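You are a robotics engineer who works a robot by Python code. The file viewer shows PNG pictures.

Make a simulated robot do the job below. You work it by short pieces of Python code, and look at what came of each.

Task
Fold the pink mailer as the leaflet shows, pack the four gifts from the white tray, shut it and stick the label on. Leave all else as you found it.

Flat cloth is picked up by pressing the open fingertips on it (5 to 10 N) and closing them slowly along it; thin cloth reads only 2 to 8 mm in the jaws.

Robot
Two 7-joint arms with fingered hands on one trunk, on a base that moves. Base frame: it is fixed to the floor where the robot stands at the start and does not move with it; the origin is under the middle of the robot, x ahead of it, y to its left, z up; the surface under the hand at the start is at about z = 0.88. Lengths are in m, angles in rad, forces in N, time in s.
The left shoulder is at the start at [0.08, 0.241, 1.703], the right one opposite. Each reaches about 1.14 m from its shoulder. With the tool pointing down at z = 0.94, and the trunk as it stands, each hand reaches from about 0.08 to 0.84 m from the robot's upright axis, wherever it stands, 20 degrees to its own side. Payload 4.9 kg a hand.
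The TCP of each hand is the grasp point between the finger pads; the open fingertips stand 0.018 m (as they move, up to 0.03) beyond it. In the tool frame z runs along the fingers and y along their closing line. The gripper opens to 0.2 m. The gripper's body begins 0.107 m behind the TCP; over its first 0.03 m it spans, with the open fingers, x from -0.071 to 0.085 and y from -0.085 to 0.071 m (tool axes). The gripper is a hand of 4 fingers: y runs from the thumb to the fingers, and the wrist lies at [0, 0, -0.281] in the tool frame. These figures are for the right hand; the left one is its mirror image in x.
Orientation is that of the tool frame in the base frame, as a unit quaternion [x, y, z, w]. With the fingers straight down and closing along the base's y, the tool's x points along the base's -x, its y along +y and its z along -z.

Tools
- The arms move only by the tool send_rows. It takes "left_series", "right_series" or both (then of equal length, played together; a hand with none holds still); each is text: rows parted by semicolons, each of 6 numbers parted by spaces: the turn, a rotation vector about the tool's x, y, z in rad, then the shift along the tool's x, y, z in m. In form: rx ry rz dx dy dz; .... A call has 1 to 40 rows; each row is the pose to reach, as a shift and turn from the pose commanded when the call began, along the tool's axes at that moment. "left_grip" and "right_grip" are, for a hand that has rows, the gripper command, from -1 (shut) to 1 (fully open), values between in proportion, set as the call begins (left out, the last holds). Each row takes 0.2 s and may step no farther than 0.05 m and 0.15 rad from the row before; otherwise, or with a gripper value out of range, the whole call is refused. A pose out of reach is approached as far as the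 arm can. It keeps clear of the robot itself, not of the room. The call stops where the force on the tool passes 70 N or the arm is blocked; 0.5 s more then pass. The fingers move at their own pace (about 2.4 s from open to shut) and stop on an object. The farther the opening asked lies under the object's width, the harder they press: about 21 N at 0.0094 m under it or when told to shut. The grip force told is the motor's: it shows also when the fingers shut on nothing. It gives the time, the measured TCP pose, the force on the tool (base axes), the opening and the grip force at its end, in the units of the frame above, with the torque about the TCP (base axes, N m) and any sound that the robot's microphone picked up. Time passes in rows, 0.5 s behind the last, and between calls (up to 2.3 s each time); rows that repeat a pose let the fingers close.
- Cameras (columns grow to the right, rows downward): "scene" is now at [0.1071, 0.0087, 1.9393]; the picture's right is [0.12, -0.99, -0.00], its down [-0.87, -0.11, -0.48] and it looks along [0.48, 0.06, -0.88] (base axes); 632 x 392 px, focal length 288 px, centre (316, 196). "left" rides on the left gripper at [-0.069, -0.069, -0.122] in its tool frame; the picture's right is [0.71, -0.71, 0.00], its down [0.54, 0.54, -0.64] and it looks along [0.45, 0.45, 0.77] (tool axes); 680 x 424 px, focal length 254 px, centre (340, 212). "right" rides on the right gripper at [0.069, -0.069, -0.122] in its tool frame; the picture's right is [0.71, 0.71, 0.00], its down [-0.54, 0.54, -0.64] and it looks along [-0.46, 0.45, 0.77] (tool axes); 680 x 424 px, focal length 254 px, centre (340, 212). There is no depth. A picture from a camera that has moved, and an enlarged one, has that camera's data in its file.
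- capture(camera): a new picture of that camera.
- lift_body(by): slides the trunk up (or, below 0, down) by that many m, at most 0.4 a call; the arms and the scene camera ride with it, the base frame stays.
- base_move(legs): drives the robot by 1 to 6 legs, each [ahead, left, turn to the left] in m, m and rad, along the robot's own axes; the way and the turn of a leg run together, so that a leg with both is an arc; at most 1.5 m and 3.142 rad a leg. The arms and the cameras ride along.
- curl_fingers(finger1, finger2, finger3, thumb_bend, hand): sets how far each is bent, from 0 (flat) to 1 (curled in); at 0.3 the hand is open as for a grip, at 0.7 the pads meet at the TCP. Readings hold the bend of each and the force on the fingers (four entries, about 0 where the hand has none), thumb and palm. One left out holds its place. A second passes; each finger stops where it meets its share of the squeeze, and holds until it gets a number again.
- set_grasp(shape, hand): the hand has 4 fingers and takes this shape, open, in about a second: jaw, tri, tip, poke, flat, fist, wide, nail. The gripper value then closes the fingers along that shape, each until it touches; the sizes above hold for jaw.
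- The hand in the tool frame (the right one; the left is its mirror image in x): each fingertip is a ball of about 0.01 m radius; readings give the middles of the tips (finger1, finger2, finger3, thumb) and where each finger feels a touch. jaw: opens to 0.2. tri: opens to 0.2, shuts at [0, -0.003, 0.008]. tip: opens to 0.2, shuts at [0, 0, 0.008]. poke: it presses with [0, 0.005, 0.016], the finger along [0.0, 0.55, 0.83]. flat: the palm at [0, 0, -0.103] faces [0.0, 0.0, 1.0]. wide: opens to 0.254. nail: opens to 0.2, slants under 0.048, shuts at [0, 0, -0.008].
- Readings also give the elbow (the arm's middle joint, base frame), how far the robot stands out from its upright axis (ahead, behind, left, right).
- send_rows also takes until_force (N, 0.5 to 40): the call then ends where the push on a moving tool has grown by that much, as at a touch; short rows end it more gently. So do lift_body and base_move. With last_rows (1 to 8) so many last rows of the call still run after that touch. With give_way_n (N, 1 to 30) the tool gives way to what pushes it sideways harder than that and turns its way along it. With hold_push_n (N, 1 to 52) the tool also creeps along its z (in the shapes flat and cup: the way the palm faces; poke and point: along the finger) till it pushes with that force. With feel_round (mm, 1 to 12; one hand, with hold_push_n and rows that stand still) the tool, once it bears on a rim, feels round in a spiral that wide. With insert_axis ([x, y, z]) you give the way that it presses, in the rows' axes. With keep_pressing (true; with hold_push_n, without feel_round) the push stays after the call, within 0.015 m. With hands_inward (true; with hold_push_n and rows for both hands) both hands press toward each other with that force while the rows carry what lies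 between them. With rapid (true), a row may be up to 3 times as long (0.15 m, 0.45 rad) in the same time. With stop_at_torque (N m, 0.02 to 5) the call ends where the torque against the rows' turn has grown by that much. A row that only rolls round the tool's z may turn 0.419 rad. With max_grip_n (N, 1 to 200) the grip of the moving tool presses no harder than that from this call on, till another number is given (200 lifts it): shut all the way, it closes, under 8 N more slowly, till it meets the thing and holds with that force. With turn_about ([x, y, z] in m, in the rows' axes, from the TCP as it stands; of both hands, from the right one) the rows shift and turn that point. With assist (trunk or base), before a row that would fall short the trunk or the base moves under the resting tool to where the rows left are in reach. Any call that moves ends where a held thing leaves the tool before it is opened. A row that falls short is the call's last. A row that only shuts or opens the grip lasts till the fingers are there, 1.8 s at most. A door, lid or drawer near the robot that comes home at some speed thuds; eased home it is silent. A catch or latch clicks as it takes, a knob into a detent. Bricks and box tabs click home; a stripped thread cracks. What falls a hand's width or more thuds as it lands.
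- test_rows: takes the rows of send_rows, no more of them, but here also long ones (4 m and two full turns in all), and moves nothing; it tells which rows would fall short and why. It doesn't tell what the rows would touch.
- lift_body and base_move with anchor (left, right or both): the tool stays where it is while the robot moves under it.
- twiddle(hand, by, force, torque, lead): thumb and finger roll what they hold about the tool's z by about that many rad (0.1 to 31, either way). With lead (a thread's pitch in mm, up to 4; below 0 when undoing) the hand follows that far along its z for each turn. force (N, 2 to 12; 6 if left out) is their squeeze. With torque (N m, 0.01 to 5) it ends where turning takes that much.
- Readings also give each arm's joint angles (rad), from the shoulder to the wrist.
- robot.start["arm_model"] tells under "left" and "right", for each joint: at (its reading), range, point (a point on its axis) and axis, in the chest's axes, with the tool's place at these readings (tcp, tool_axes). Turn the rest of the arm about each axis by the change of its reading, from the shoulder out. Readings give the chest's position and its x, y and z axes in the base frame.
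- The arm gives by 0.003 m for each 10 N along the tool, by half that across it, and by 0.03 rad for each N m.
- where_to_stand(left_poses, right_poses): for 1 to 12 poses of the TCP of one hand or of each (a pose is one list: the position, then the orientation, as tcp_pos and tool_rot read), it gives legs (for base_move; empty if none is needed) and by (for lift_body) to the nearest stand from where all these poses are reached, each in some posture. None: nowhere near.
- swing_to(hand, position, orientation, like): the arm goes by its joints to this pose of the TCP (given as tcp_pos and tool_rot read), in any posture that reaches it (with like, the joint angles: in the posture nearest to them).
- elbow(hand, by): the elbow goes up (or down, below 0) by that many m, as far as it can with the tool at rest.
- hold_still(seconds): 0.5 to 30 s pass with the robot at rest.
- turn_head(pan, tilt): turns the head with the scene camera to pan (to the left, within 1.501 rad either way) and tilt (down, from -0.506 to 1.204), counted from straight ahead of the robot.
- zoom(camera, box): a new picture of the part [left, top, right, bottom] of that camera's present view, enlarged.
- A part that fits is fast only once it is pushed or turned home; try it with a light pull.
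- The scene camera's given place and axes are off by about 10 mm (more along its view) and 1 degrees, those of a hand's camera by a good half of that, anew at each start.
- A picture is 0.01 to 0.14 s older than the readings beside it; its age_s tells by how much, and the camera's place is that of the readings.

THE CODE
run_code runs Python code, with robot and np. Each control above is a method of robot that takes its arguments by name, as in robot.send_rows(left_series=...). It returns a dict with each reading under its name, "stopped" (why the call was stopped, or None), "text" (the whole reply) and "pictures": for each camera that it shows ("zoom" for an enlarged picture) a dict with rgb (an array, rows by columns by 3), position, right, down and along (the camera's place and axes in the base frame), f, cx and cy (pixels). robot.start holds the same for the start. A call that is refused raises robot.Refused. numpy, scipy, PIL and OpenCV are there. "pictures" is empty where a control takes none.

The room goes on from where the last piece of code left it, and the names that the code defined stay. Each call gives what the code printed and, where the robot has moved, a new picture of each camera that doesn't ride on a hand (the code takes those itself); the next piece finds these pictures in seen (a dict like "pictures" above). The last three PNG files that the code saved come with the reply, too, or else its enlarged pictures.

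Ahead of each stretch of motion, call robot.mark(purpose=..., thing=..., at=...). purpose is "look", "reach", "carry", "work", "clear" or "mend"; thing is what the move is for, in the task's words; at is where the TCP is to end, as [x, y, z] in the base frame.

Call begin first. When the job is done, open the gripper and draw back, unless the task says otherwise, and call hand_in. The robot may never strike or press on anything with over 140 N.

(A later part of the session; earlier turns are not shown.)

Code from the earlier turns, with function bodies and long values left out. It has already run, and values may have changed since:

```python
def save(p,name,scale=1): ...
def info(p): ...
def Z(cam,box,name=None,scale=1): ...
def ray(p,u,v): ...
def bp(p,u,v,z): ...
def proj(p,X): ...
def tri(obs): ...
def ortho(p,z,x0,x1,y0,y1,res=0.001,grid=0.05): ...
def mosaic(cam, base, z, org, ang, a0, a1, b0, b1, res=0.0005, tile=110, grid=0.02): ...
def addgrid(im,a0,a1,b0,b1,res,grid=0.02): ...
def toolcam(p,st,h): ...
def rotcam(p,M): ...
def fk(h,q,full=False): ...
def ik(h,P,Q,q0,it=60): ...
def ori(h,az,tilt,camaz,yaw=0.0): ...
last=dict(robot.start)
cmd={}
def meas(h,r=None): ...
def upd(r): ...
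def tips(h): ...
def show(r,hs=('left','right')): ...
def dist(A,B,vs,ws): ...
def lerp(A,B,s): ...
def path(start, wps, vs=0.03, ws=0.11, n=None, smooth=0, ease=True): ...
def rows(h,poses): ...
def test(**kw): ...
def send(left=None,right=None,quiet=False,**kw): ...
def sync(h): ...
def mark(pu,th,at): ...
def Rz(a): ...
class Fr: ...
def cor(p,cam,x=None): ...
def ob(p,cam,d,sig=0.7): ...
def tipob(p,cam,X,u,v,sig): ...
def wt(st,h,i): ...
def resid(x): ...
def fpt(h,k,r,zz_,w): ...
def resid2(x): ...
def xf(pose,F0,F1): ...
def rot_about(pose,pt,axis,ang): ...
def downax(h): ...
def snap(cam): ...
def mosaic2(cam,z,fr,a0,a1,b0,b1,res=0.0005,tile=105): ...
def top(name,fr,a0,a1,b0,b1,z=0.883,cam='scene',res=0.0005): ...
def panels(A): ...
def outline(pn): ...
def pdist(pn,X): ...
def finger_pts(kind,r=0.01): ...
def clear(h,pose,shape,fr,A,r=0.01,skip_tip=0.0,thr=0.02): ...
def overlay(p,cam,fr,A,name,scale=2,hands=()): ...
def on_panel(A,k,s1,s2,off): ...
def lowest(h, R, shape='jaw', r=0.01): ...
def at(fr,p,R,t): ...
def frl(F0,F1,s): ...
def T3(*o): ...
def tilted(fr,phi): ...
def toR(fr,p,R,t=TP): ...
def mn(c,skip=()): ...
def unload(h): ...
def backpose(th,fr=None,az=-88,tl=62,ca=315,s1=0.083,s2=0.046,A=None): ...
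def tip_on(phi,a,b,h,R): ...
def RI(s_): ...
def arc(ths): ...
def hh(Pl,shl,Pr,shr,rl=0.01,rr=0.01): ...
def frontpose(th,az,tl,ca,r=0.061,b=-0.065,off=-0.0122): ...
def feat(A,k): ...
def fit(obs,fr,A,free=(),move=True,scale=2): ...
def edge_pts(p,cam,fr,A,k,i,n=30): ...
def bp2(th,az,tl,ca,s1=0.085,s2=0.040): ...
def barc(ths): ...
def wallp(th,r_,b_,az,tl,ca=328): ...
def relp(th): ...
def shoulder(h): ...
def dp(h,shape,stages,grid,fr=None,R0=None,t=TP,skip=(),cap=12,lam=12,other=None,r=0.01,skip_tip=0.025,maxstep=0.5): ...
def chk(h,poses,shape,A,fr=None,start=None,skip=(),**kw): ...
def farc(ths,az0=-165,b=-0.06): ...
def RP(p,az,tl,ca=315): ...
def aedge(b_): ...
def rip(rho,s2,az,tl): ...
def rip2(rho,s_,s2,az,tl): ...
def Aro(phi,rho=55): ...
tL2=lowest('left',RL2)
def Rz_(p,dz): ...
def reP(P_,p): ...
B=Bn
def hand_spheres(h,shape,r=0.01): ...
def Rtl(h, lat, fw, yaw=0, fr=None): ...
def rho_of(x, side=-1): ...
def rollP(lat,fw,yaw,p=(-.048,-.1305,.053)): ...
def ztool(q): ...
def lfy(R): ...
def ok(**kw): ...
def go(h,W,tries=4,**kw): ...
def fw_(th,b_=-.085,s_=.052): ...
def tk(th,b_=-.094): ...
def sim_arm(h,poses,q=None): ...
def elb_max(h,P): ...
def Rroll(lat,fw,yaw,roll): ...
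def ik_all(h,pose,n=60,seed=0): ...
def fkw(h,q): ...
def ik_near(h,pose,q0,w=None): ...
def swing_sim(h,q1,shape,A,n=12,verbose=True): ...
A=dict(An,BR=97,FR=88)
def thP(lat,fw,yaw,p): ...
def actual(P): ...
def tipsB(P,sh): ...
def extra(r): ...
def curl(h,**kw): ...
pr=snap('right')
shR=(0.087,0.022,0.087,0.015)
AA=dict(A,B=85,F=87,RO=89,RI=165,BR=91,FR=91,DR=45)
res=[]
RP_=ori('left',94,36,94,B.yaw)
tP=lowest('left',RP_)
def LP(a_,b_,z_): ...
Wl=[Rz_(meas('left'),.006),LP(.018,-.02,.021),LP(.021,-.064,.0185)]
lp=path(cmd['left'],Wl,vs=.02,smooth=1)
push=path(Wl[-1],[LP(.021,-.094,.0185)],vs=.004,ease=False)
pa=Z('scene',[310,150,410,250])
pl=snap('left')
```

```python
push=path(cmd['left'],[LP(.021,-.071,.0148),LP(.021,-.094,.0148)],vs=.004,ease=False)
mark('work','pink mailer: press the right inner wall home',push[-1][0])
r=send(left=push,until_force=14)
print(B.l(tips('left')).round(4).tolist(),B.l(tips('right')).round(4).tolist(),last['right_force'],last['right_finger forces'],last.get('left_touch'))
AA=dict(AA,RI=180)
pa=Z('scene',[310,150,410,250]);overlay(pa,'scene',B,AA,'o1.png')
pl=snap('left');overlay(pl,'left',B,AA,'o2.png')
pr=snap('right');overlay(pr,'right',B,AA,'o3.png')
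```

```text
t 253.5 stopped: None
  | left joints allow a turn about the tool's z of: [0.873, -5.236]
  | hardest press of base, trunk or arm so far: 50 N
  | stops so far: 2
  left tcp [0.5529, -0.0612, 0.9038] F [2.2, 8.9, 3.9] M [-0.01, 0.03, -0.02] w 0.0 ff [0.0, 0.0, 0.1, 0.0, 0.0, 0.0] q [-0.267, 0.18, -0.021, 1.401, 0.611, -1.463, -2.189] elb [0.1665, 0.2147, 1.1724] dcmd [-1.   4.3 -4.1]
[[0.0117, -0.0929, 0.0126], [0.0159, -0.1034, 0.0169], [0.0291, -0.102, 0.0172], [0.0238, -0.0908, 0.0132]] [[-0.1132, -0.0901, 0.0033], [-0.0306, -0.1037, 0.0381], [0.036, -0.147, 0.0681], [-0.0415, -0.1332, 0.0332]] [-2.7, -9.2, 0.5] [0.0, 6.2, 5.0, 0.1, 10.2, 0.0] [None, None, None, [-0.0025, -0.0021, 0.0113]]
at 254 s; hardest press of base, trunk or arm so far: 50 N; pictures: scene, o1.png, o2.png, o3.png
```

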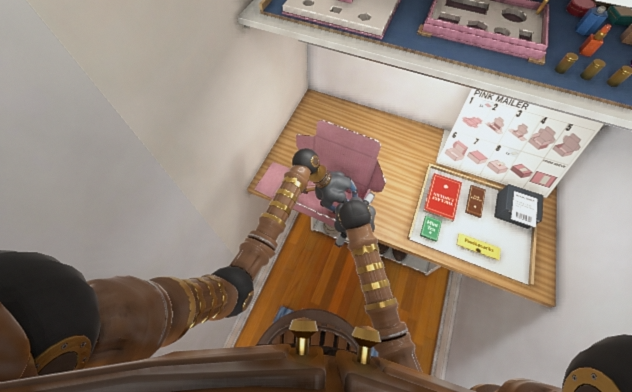

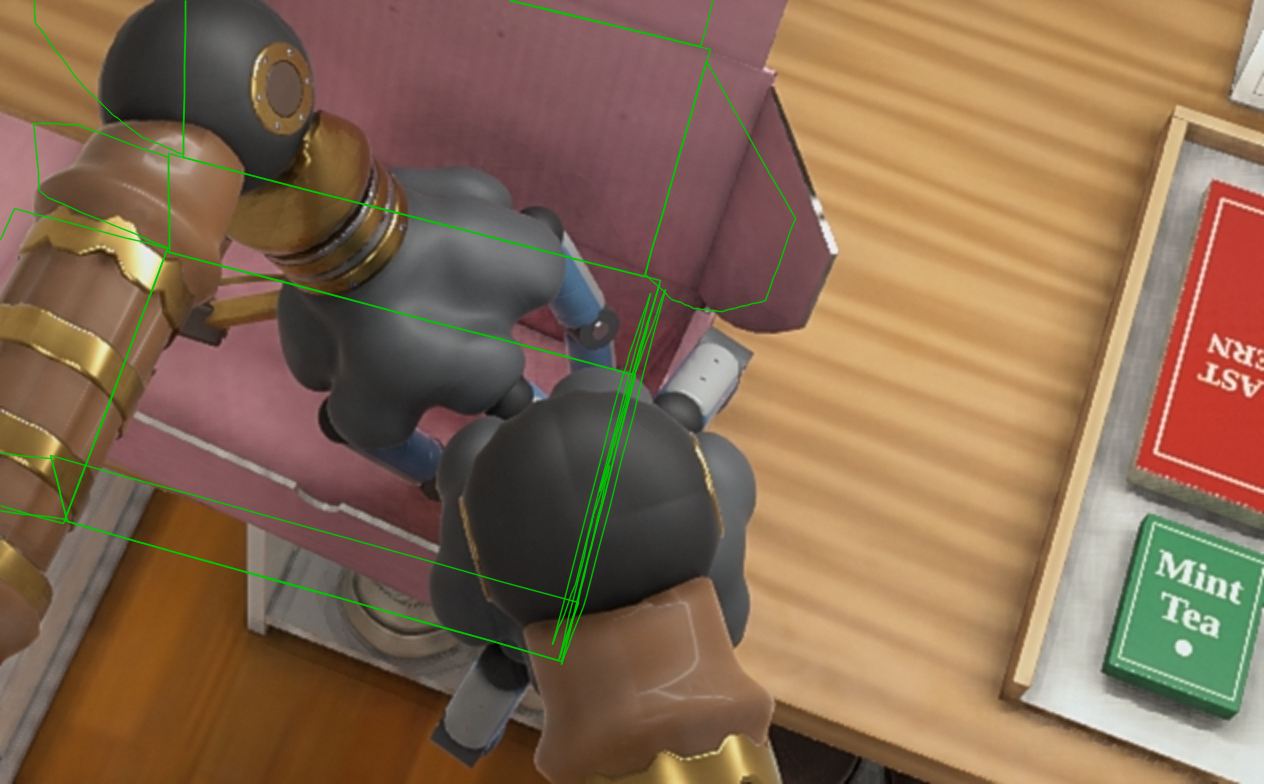

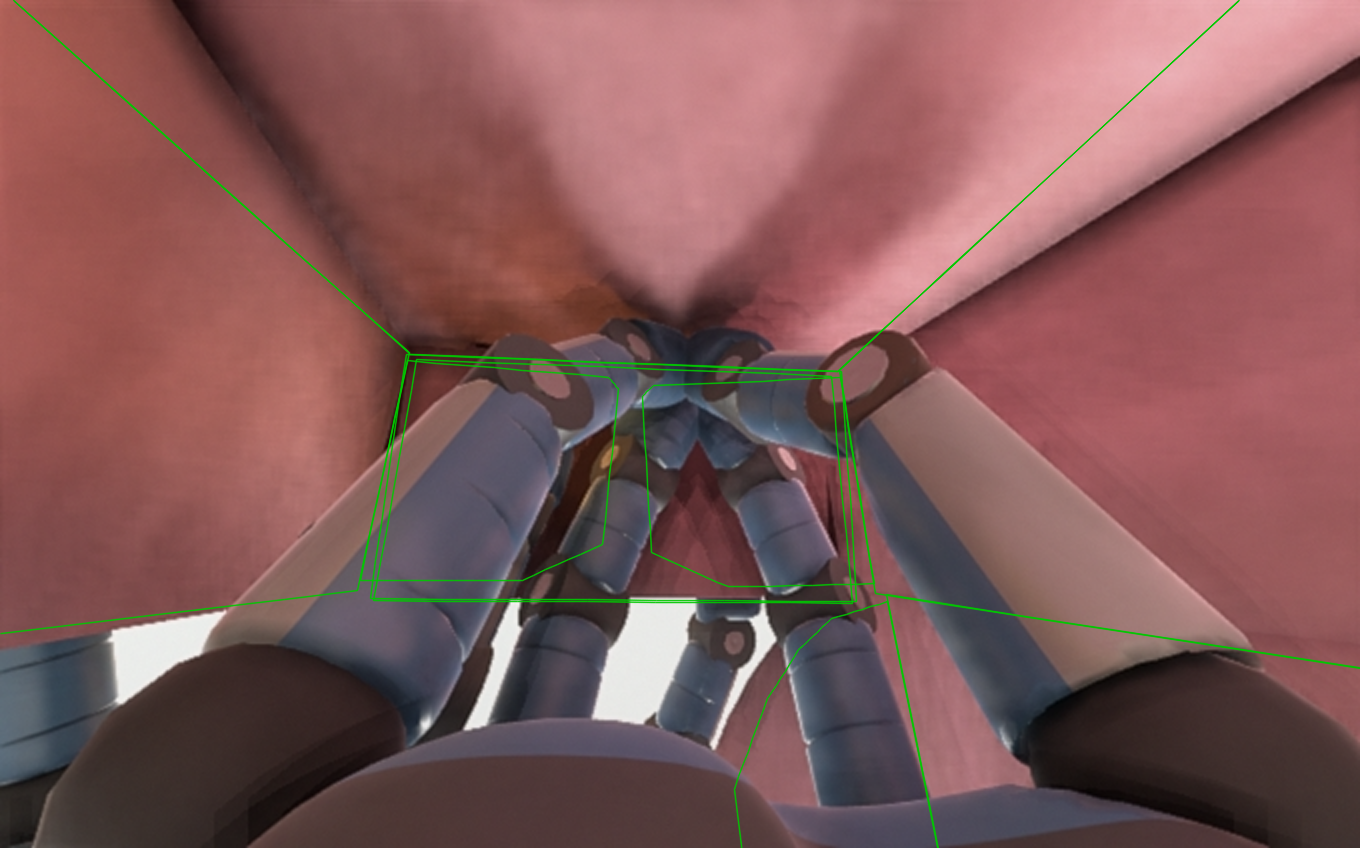

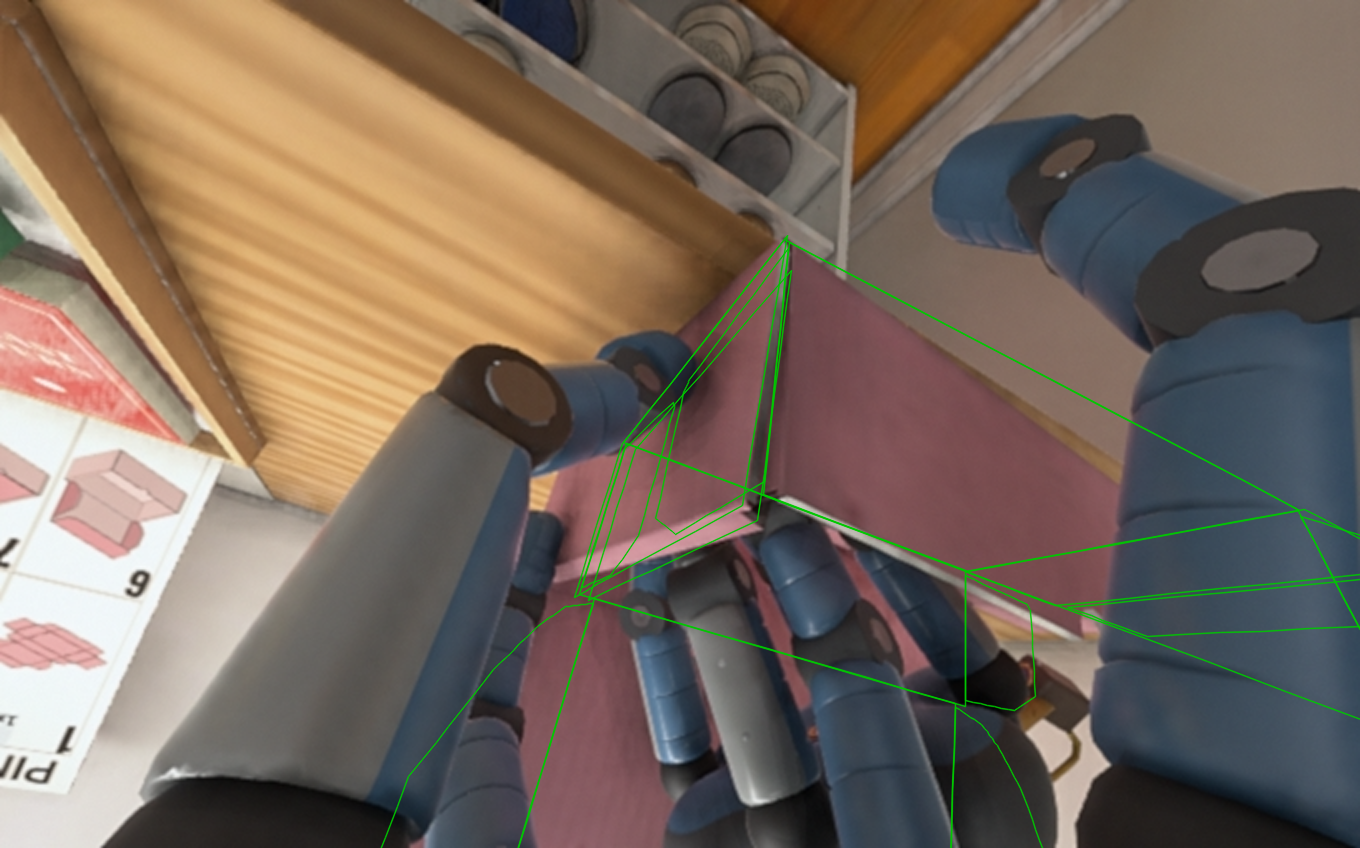

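```python
nrm=B.R@np.array([-.156,-.988,0])
P,R=cmd['left'];push=[(P+nrm*d+np.array([0,0,0.0]),R) for d in np.arange(1,7)*0.002]
r=send(left=push,until_force=11)
def gap():
    T_=B.l(tips('right'));return T_[1]-T_[3]
print(B.l(tips('left')).round(4).tolist(),B.l(tips('right')).round(4).tolist(),last['right_force'],last['right_finger forces'],gap())
pa=Z('scene',[310,150,410,250],'o1.png',2)
pl=snap('left');save(pl,'o2.png',2)
pr=snap('right');save(pr,'o3.png',2)
```

```text
t 255.4 stopped: None
  | left joints allow a turn about the tool's z of: [0.873, -5.236]
  | hardest press of base, trunk or arm so far: 50 N
  | stops so far: 2
  left tcp [0.5508, -0.074, 0.9026] F [2.6, 8.9, 3.6] M [-0.12, 0.0, -0.11] w 0.0 ff [0.0, 8.3, 0.0, 0.0, 0.0, 0.1] q [-0.281, 0.182, -0.03, 1.398, 0.613, -1.449, -2.175] elb [0.1714, 0.2112, 1.1714] dcmd [ 0.7  2.9 -5.3]
[[0.0117, -0.1059, 0.0114], [0.0158, -0.1164, 0.0158], [0.029, -0.115, 0.016], [0.0238, -0.1038, 0.012]] [[-0.1125, -0.0895, 0.0028], [-0.0361, -0.1121, 0.0415], [0.0356, -0.1496, 0.067], [-0.0421, -0.1354, 0.0332]] [-2.5, -8.3, 0.3] [0.0, 4.6, 5.1, 0.0, 7.6, 0.0] [0.00598314 0.0232269  0.00837873]
at 255 s; hardest press of base, trunk or arm so far: 50 N; pictures: scene, o1.png, o2.png, o3.png
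```

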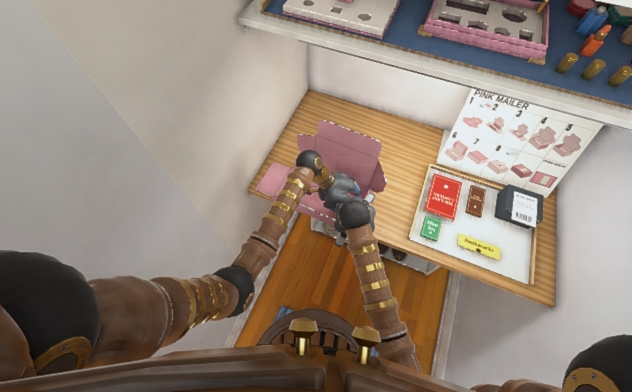

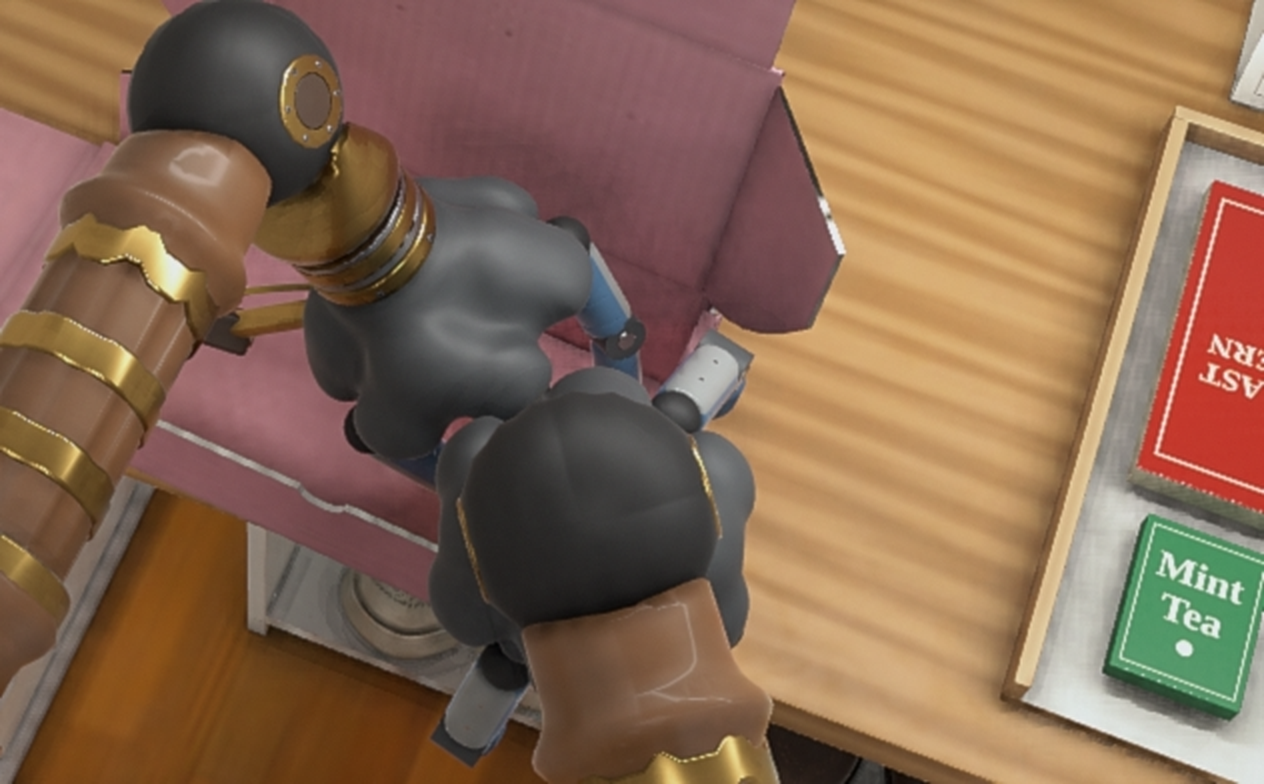

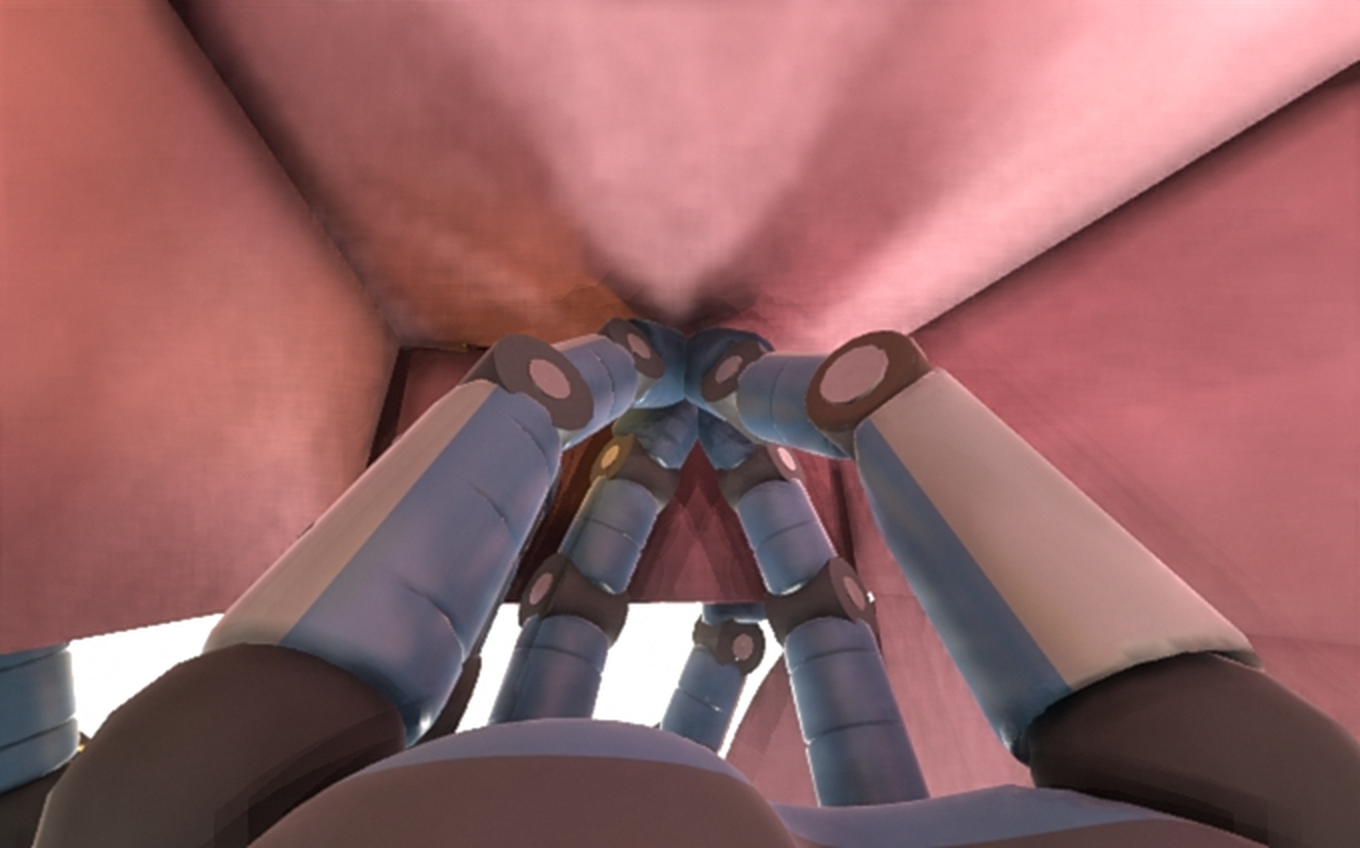

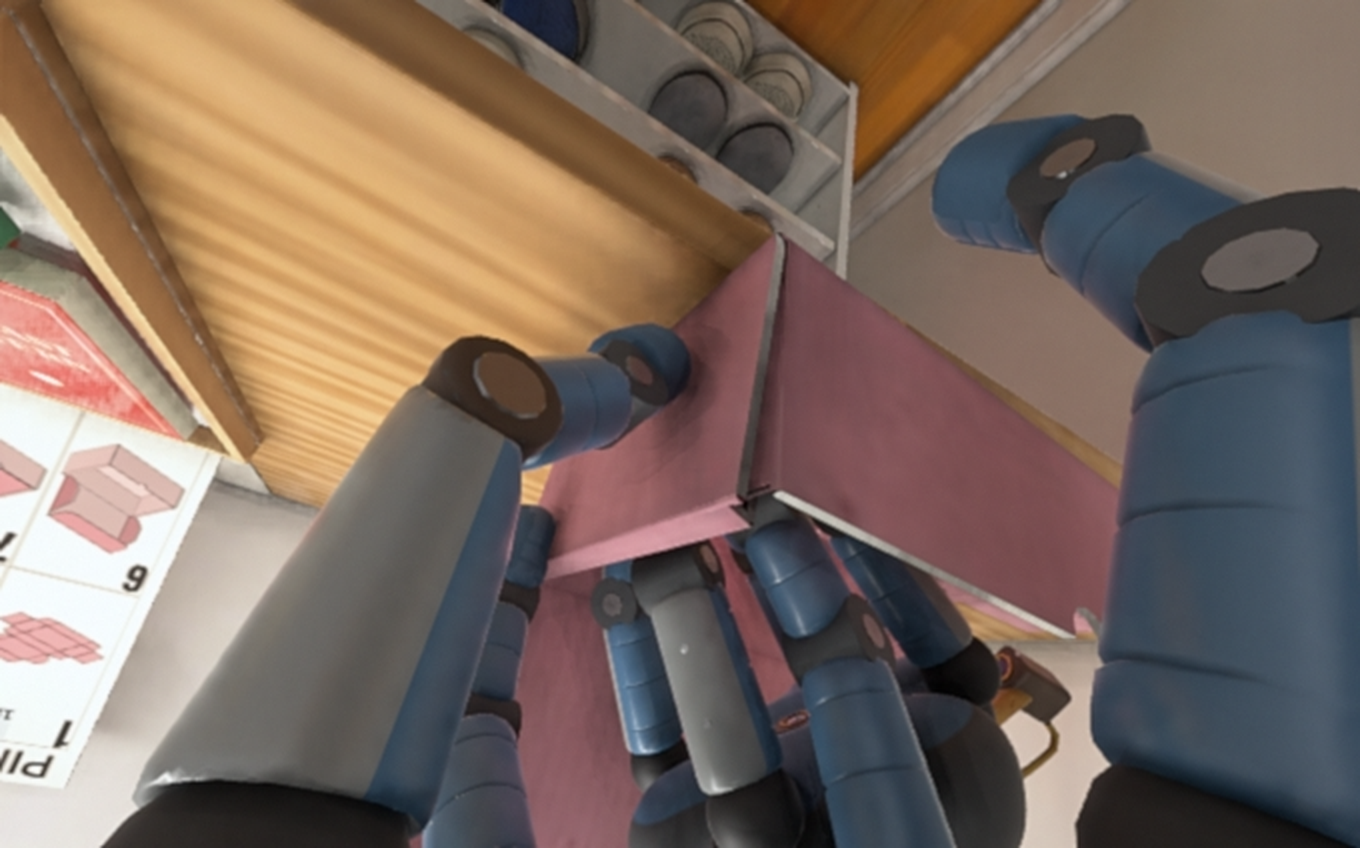

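```python
print(extra(r))
ps_=Z('scene',[240,105,450,280],'z1.png',2)
pa=Z('scene',[310,150,410,250])
obs=[(pa,'scene',{('DR',4):(808,327),('DR',5):(842,252),('DR',6):(780,88),('lid',1):(781,71),('F',0.0785,0.0):(322,496)}),
(pr,'right',{('RO',0):(778,236),('RO',1):(741,494),('F',1):(777,492)}),
(pl,'left',{('base',0):(400,347)})]
Bn,An=fit(obs,B,AA,free=('B','F','DR'))
overlay(ps_,'scene',Bn,An,'o1.png');overlay(pl,'left',Bn,An,'o2.png');overlay(pr,'right',Bn,An,'o3.png')
print(Bn.l(tips('left')).round(4).tolist(),Bn.l(tips('right')).round(4).tolist())
```

```text
[]
fit [ 0.0607 -0.3137  0.0015] yaw -3.6 {'B': 84.9, 'F': 83.8, 'DR': 45.4} rms 2.20
[[0.0102, -0.0903, 0.0114], [0.0159, -0.0999, 0.0158], [0.0288, -0.0965, 0.016], [0.0218, -0.0863, 0.012]] [[-0.115, -0.0939, 0.0028], [-0.036, -0.1041, 0.0415], [0.0408, -0.1296, 0.067], [-0.0382, -0.128, 0.0332]]
at 255 s; hardest press of base, trunk or arm so far: 50 N; pictures: o1.png, o2.png, o3.png
```

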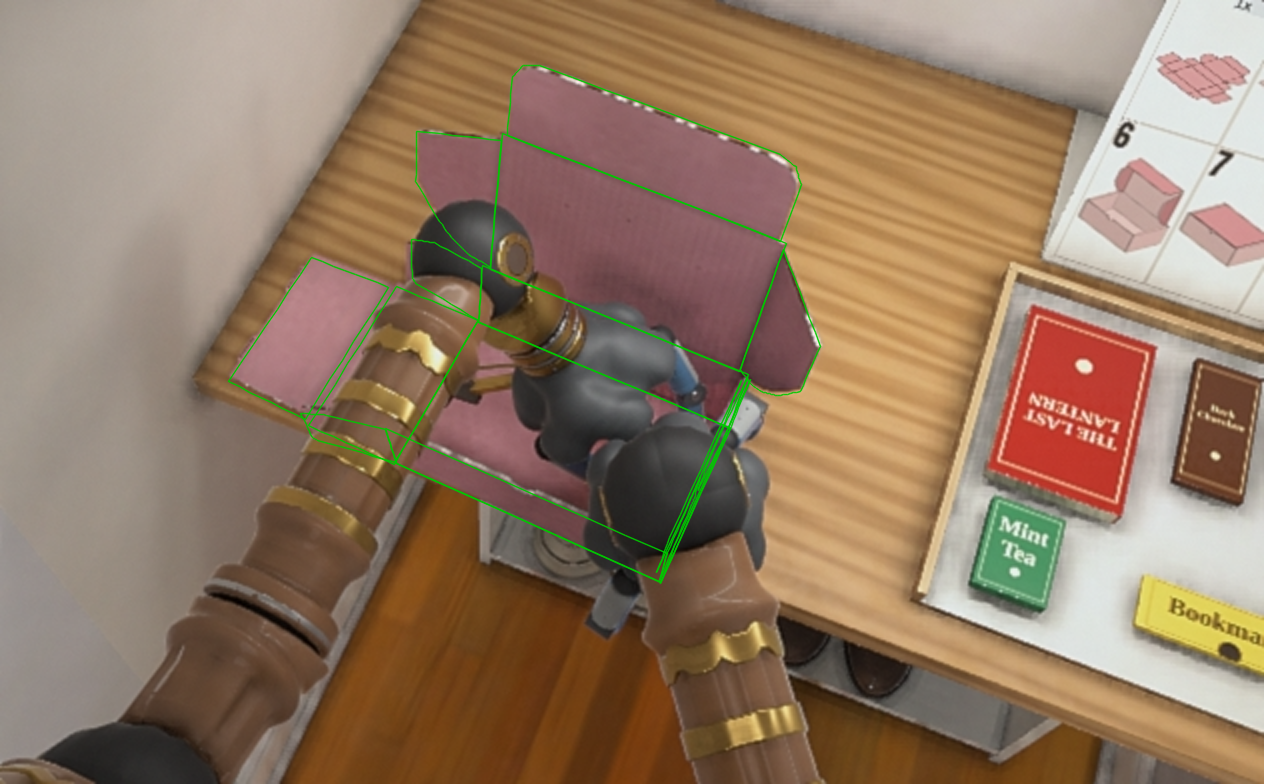

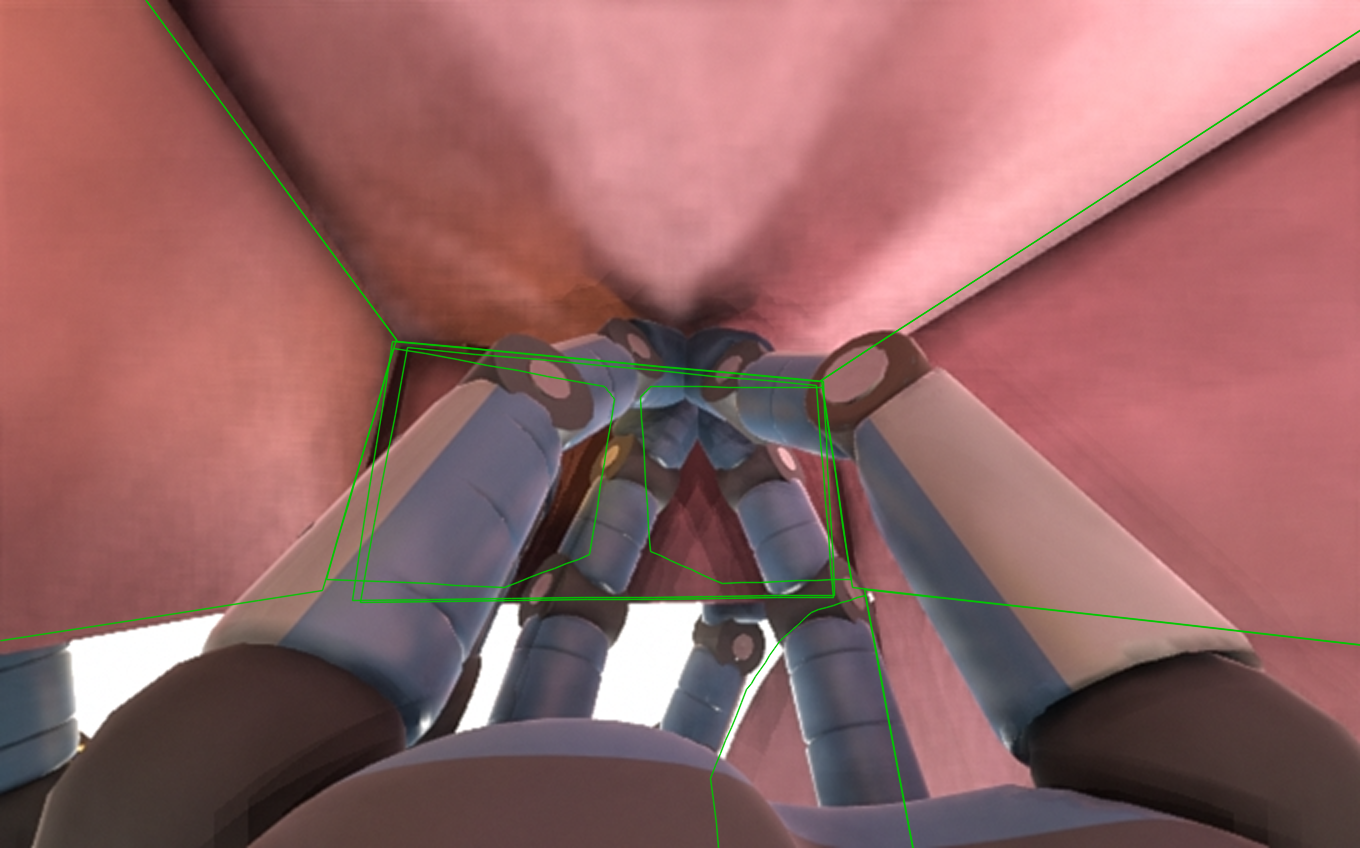

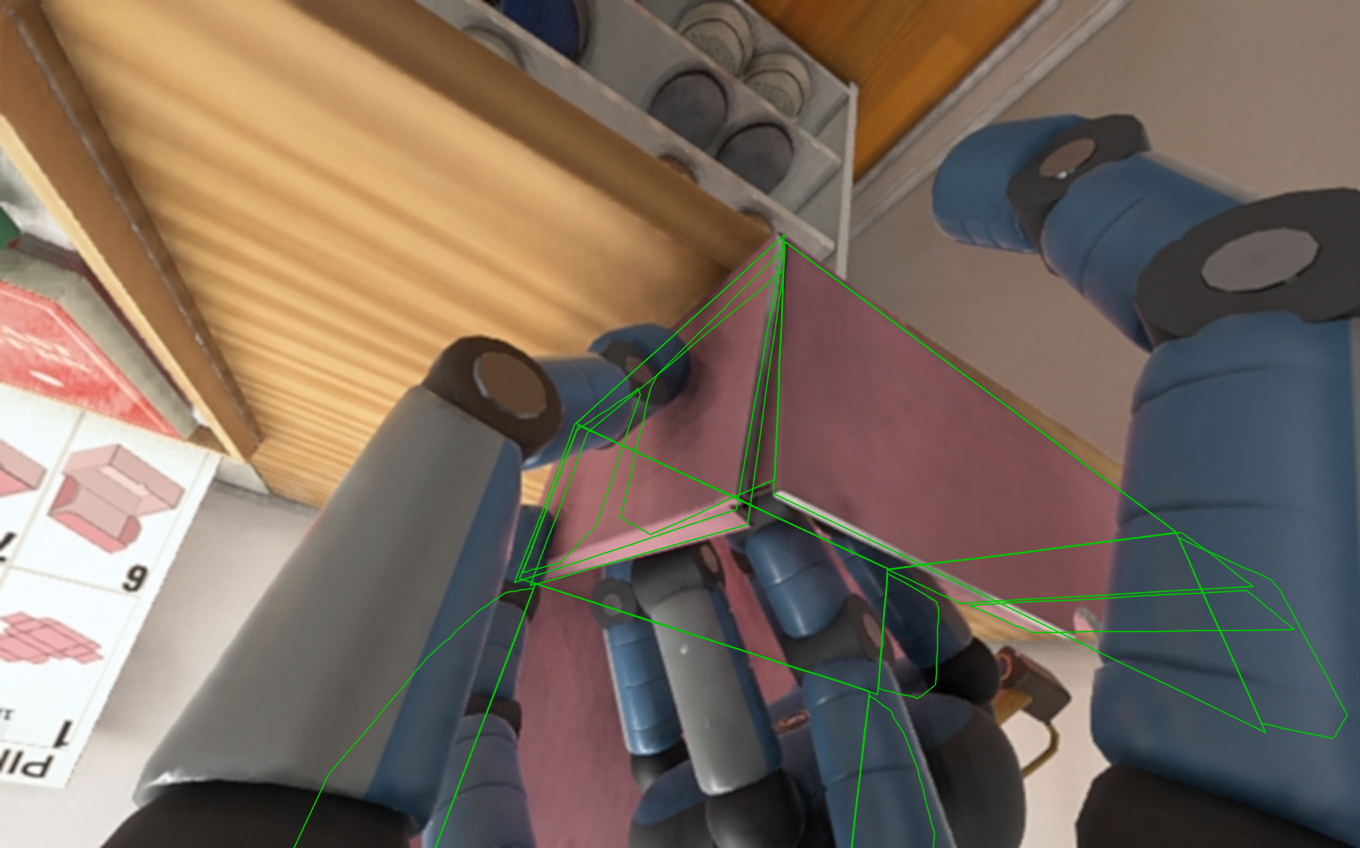

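```python
B=Bn;A=dict(An)
nrm=B.R@np.array([0,-1.,0])
P,R=cmd['left'];push=[(P+nrm*d+np.array([0,0,0.0]),R) for d in np.arange(1,6)*0.0014]
r=send(left=push+[push[-1]],until_force=9)
print(extra(r),B.l(tips('left')).round(4).tolist(),B.l(tips('right')).round(4).tolist(),last['right_force'],last['right_finger forces'],gap())
pl=Z('left',[170,150,270,230],'o2.png',2)
pr=Z('right',[260,200,440,310],'o3.png',2)
```

```text
t 257.1 stopped: stopped in row 6 (left hand): the force on the tool changed by as much as was asked; the commanded pose now lies on the row's line, as far along as the tool got
  | left joints allow a turn about the tool's z of: [0.873, -5.236]
  | hardest press of base, trunk or arm so far: 50 N
  | stops so far: 2
  | stopped in row 6 (left hand): the force on the tool changed by as much as was asked; the commanded pose now lies on the row's line, as far along as the tool got
  left tcp [0.5493, -0.0759, 0.9037] F [-0.2, 0.7, -0.2] M [-0.06, 0.01, -0.04] w 0.0 ff [0.0, 1.6, 0.0, 0.0, 0.1, 0.1] q [-0.281, 0.182, -0.031, 1.398, 0.618, -1.449, -2.173] elb [0.1714, 0.2112, 1.1714] dcmd [0. 0. 0.]
["stopped in row 6 (left hand): the force on the tool changed by as much as was asked; the commanded pose now lies on the row's line, as far along as the tool got"] [[0.0094, -0.0926, 0.0125], [0.016, -0.1029, 0.0177], [0.0279, -0.0988, 0.0171], [0.021, -0.0886, 0.0131]] [[-0.1143, -0.0959, 0.0039], [-0.0353, -0.1058, 0.0426], [0.0422, -0.1301, 0.069], [-0.038, -0.1301, 0.0348]] [0.0, -2.0, 0.2] [0.0, 6.1, 1.3, 0.0, 6.5, 0.0] [0.00270448 0.02431966 0.00782942]
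at 257 s; hardest press of base, trunk or arm so far: 50 N; pictures: scene, o2.png, o3.png
```

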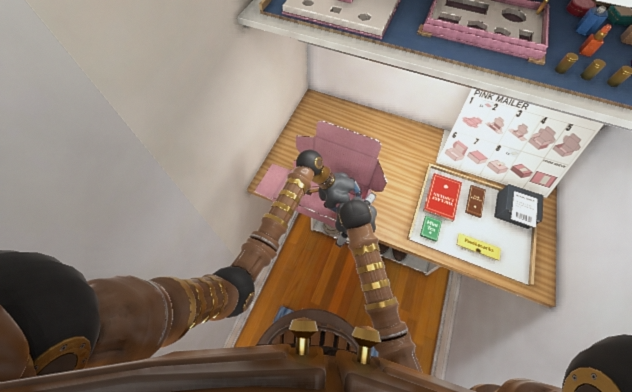

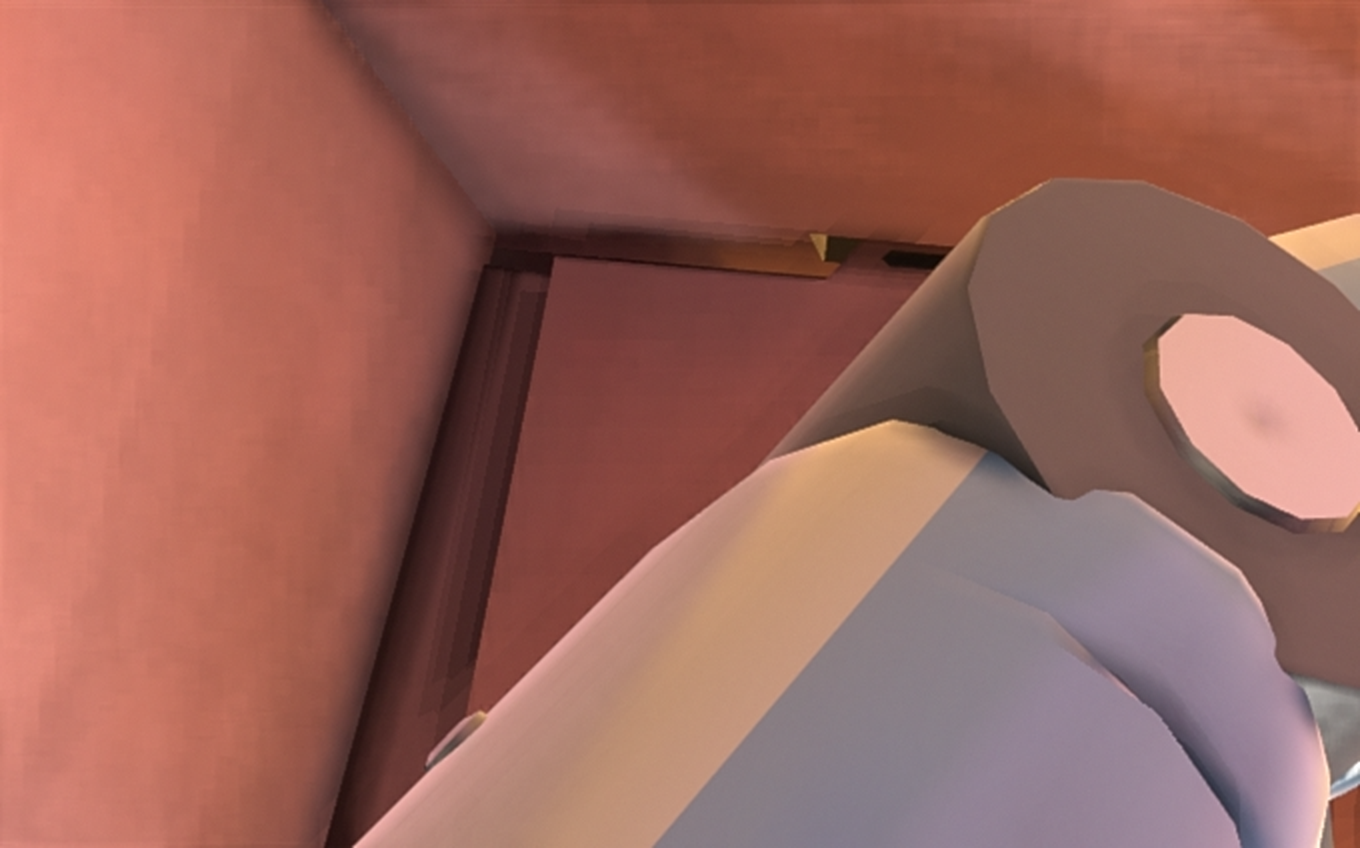

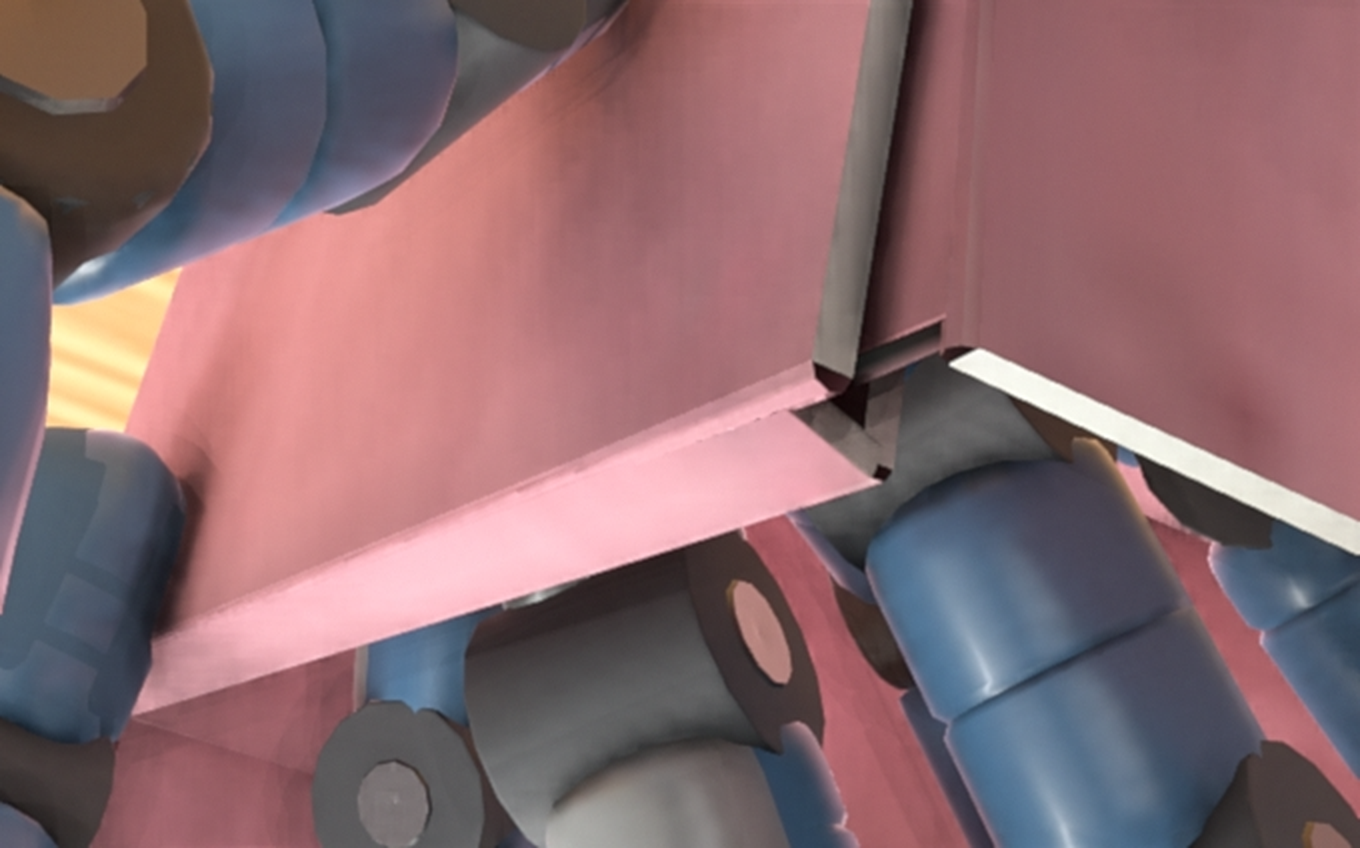

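```python
Pm=meas('right');T_=tips('right');pc=(T_[1]+T_[3])/2
ft=np.array(last['right_fingertips']);print(ft,B.l(pc))
def tipsAt(P):return B.l(P[0]+ft@P[1].T)
def mv(P,fw,yaw,d):
    Q=rot_about(P,pc,B.R@np.array([0,1.,0]),-np.radians(fw));Q=rot_about(Q,pc,[0,0,1],np.radians(yaw));return (Q[0]+B.R@np.array(d),Q[1])
shR=(0.087,0.010,0.086,0.015)
for fw,yaw,d in((12,-2,(0,0,.012)),(13,0,(0.003,0,.017)),(13,11,(0.003,0,.017)),(13,11,(0.003,0,.006))):
    Q=mv(Pm,fw,yaw,d);print(tipsAt(Q).round(4).tolist(),clear('right',Q,shR,B,A,thr=.012),hh(meas('left'),'jaw',Q,shR))
print(hh(meas('left'),'jaw',Pm,shR))
for db in(.01,.02,.03,.04):
    L_=(meas('left')[0]+B.R@np.array([0,db,0]),meas('left')[1]);print(db,hh(L_,'jaw',mv(Pm,13,11,(0.003,0,.012)),shR))
```

```text
[[ 0.0874  0.0002  0.0083]
 [-0.0006  0.0082  0.003 ]
 [-0.0855  0.0007  0.0083]
 [-0.0001 -0.0168  0.0089]] [-0.03661996 -0.1179416   0.03866601]
[[-0.1045, -0.0935, 0.0005], [-0.0357, -0.1058, 0.0548], [0.0337, -0.1326, 0.0967], [-0.0376, -0.1301, 0.0466]] {'FR': -1, 'RO': -4, 'RI': -3} 3
[[-0.1014, -0.0959, 0.0043], [-0.0332, -0.1058, 0.0598], [0.0364, -0.1301, 0.1029], [-0.0341, -0.1301, 0.0515]] {'F': 11, 'FR': -1, 'DR': 10, 'RO': -4, 'RI': -3} -1
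[[-0.1044, -0.1092, 0.0043], [-0.0355, -0.1059, 0.0598], [0.0374, -0.1166, 0.1029], [-0.0317, -0.13, 0.0515]] {'FR': -1, 'RO': -4, 'RI': -2} 2
[[-0.1044, -0.1092, -0.0067], [-0.0355, -0.1059, 0.0488], [0.0374, -0.1166, 0.0919], [-0.0317, -0.13, 0.0405]] {'FR': -1, 'BR': 4, 'RO': -4, 'RI': -2} 7
4
0.01 6
0.02 9
0.03 14
0.04 20
at 257 s; hardest press of base, trunk or arm so far: 50 N; pictures: none, as the robot has not moved
```

```python
import inspect, time
ps=Z('scene',[240,105,450,280],'s.png',1);pl=snap('left');pr=snap('right')
overlay(pl,'left',B,A,'l.png');overlay(pr,'right',B,A,'r.png')
print(ps['rgb'].shape)
print('tips L',B.l(tips('left')).round(4));print('tips R',B.l(tips('right')).round(4))
print(last['left_force'],last['right_force'],last['right_bend'],last['right_finger forces'])
print('cmd-meas', B.R.T@(cmd['right'][0]-meas('right')[0]), B.R.T@(cmd['left'][0]-meas('left')[0]))
print('ft',ft)
print(B.l(pc))
```

```text
(392, 632, 3)
tips L [[ 0.0094 -0.0926  0.0125]
 [ 0.016  -0.1029  0.0177]
 [ 0.0279 -0.0988  0.0171]
 [ 0.021  -0.0886  0.0131]]
tips R [[-0.1143 -0.0959  0.0039]
 [-0.0353 -0.1058  0.0426]
 [ 0.0422 -0.1301  0.069 ]
 [-0.038  -0.1301  0.0348]]
[-0.2, 0.7, -0.2] [0.0, -2.0, 0.2] [0.39, 0.72, 0.4, 0.68] [0.0, 6.1, 1.3, 0.0, 6.5, 0.0]
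cmd-meas [-0.00205479  0.01079739  0.00078476] [0. 0. 0.]
ft [[ 0.0874  0.0002  0.0083]
 [-0.0006  0.0082  0.003 ]
 [-0.0855  0.0007  0.0083]
 [-0.0001 -0.0168  0.0089]]
[-0.03661996 -0.1179416   0.03866601]
at 257 s; hardest press of base, trunk or arm so far: 50 N; pictures: s.png, l.png, r.png
```

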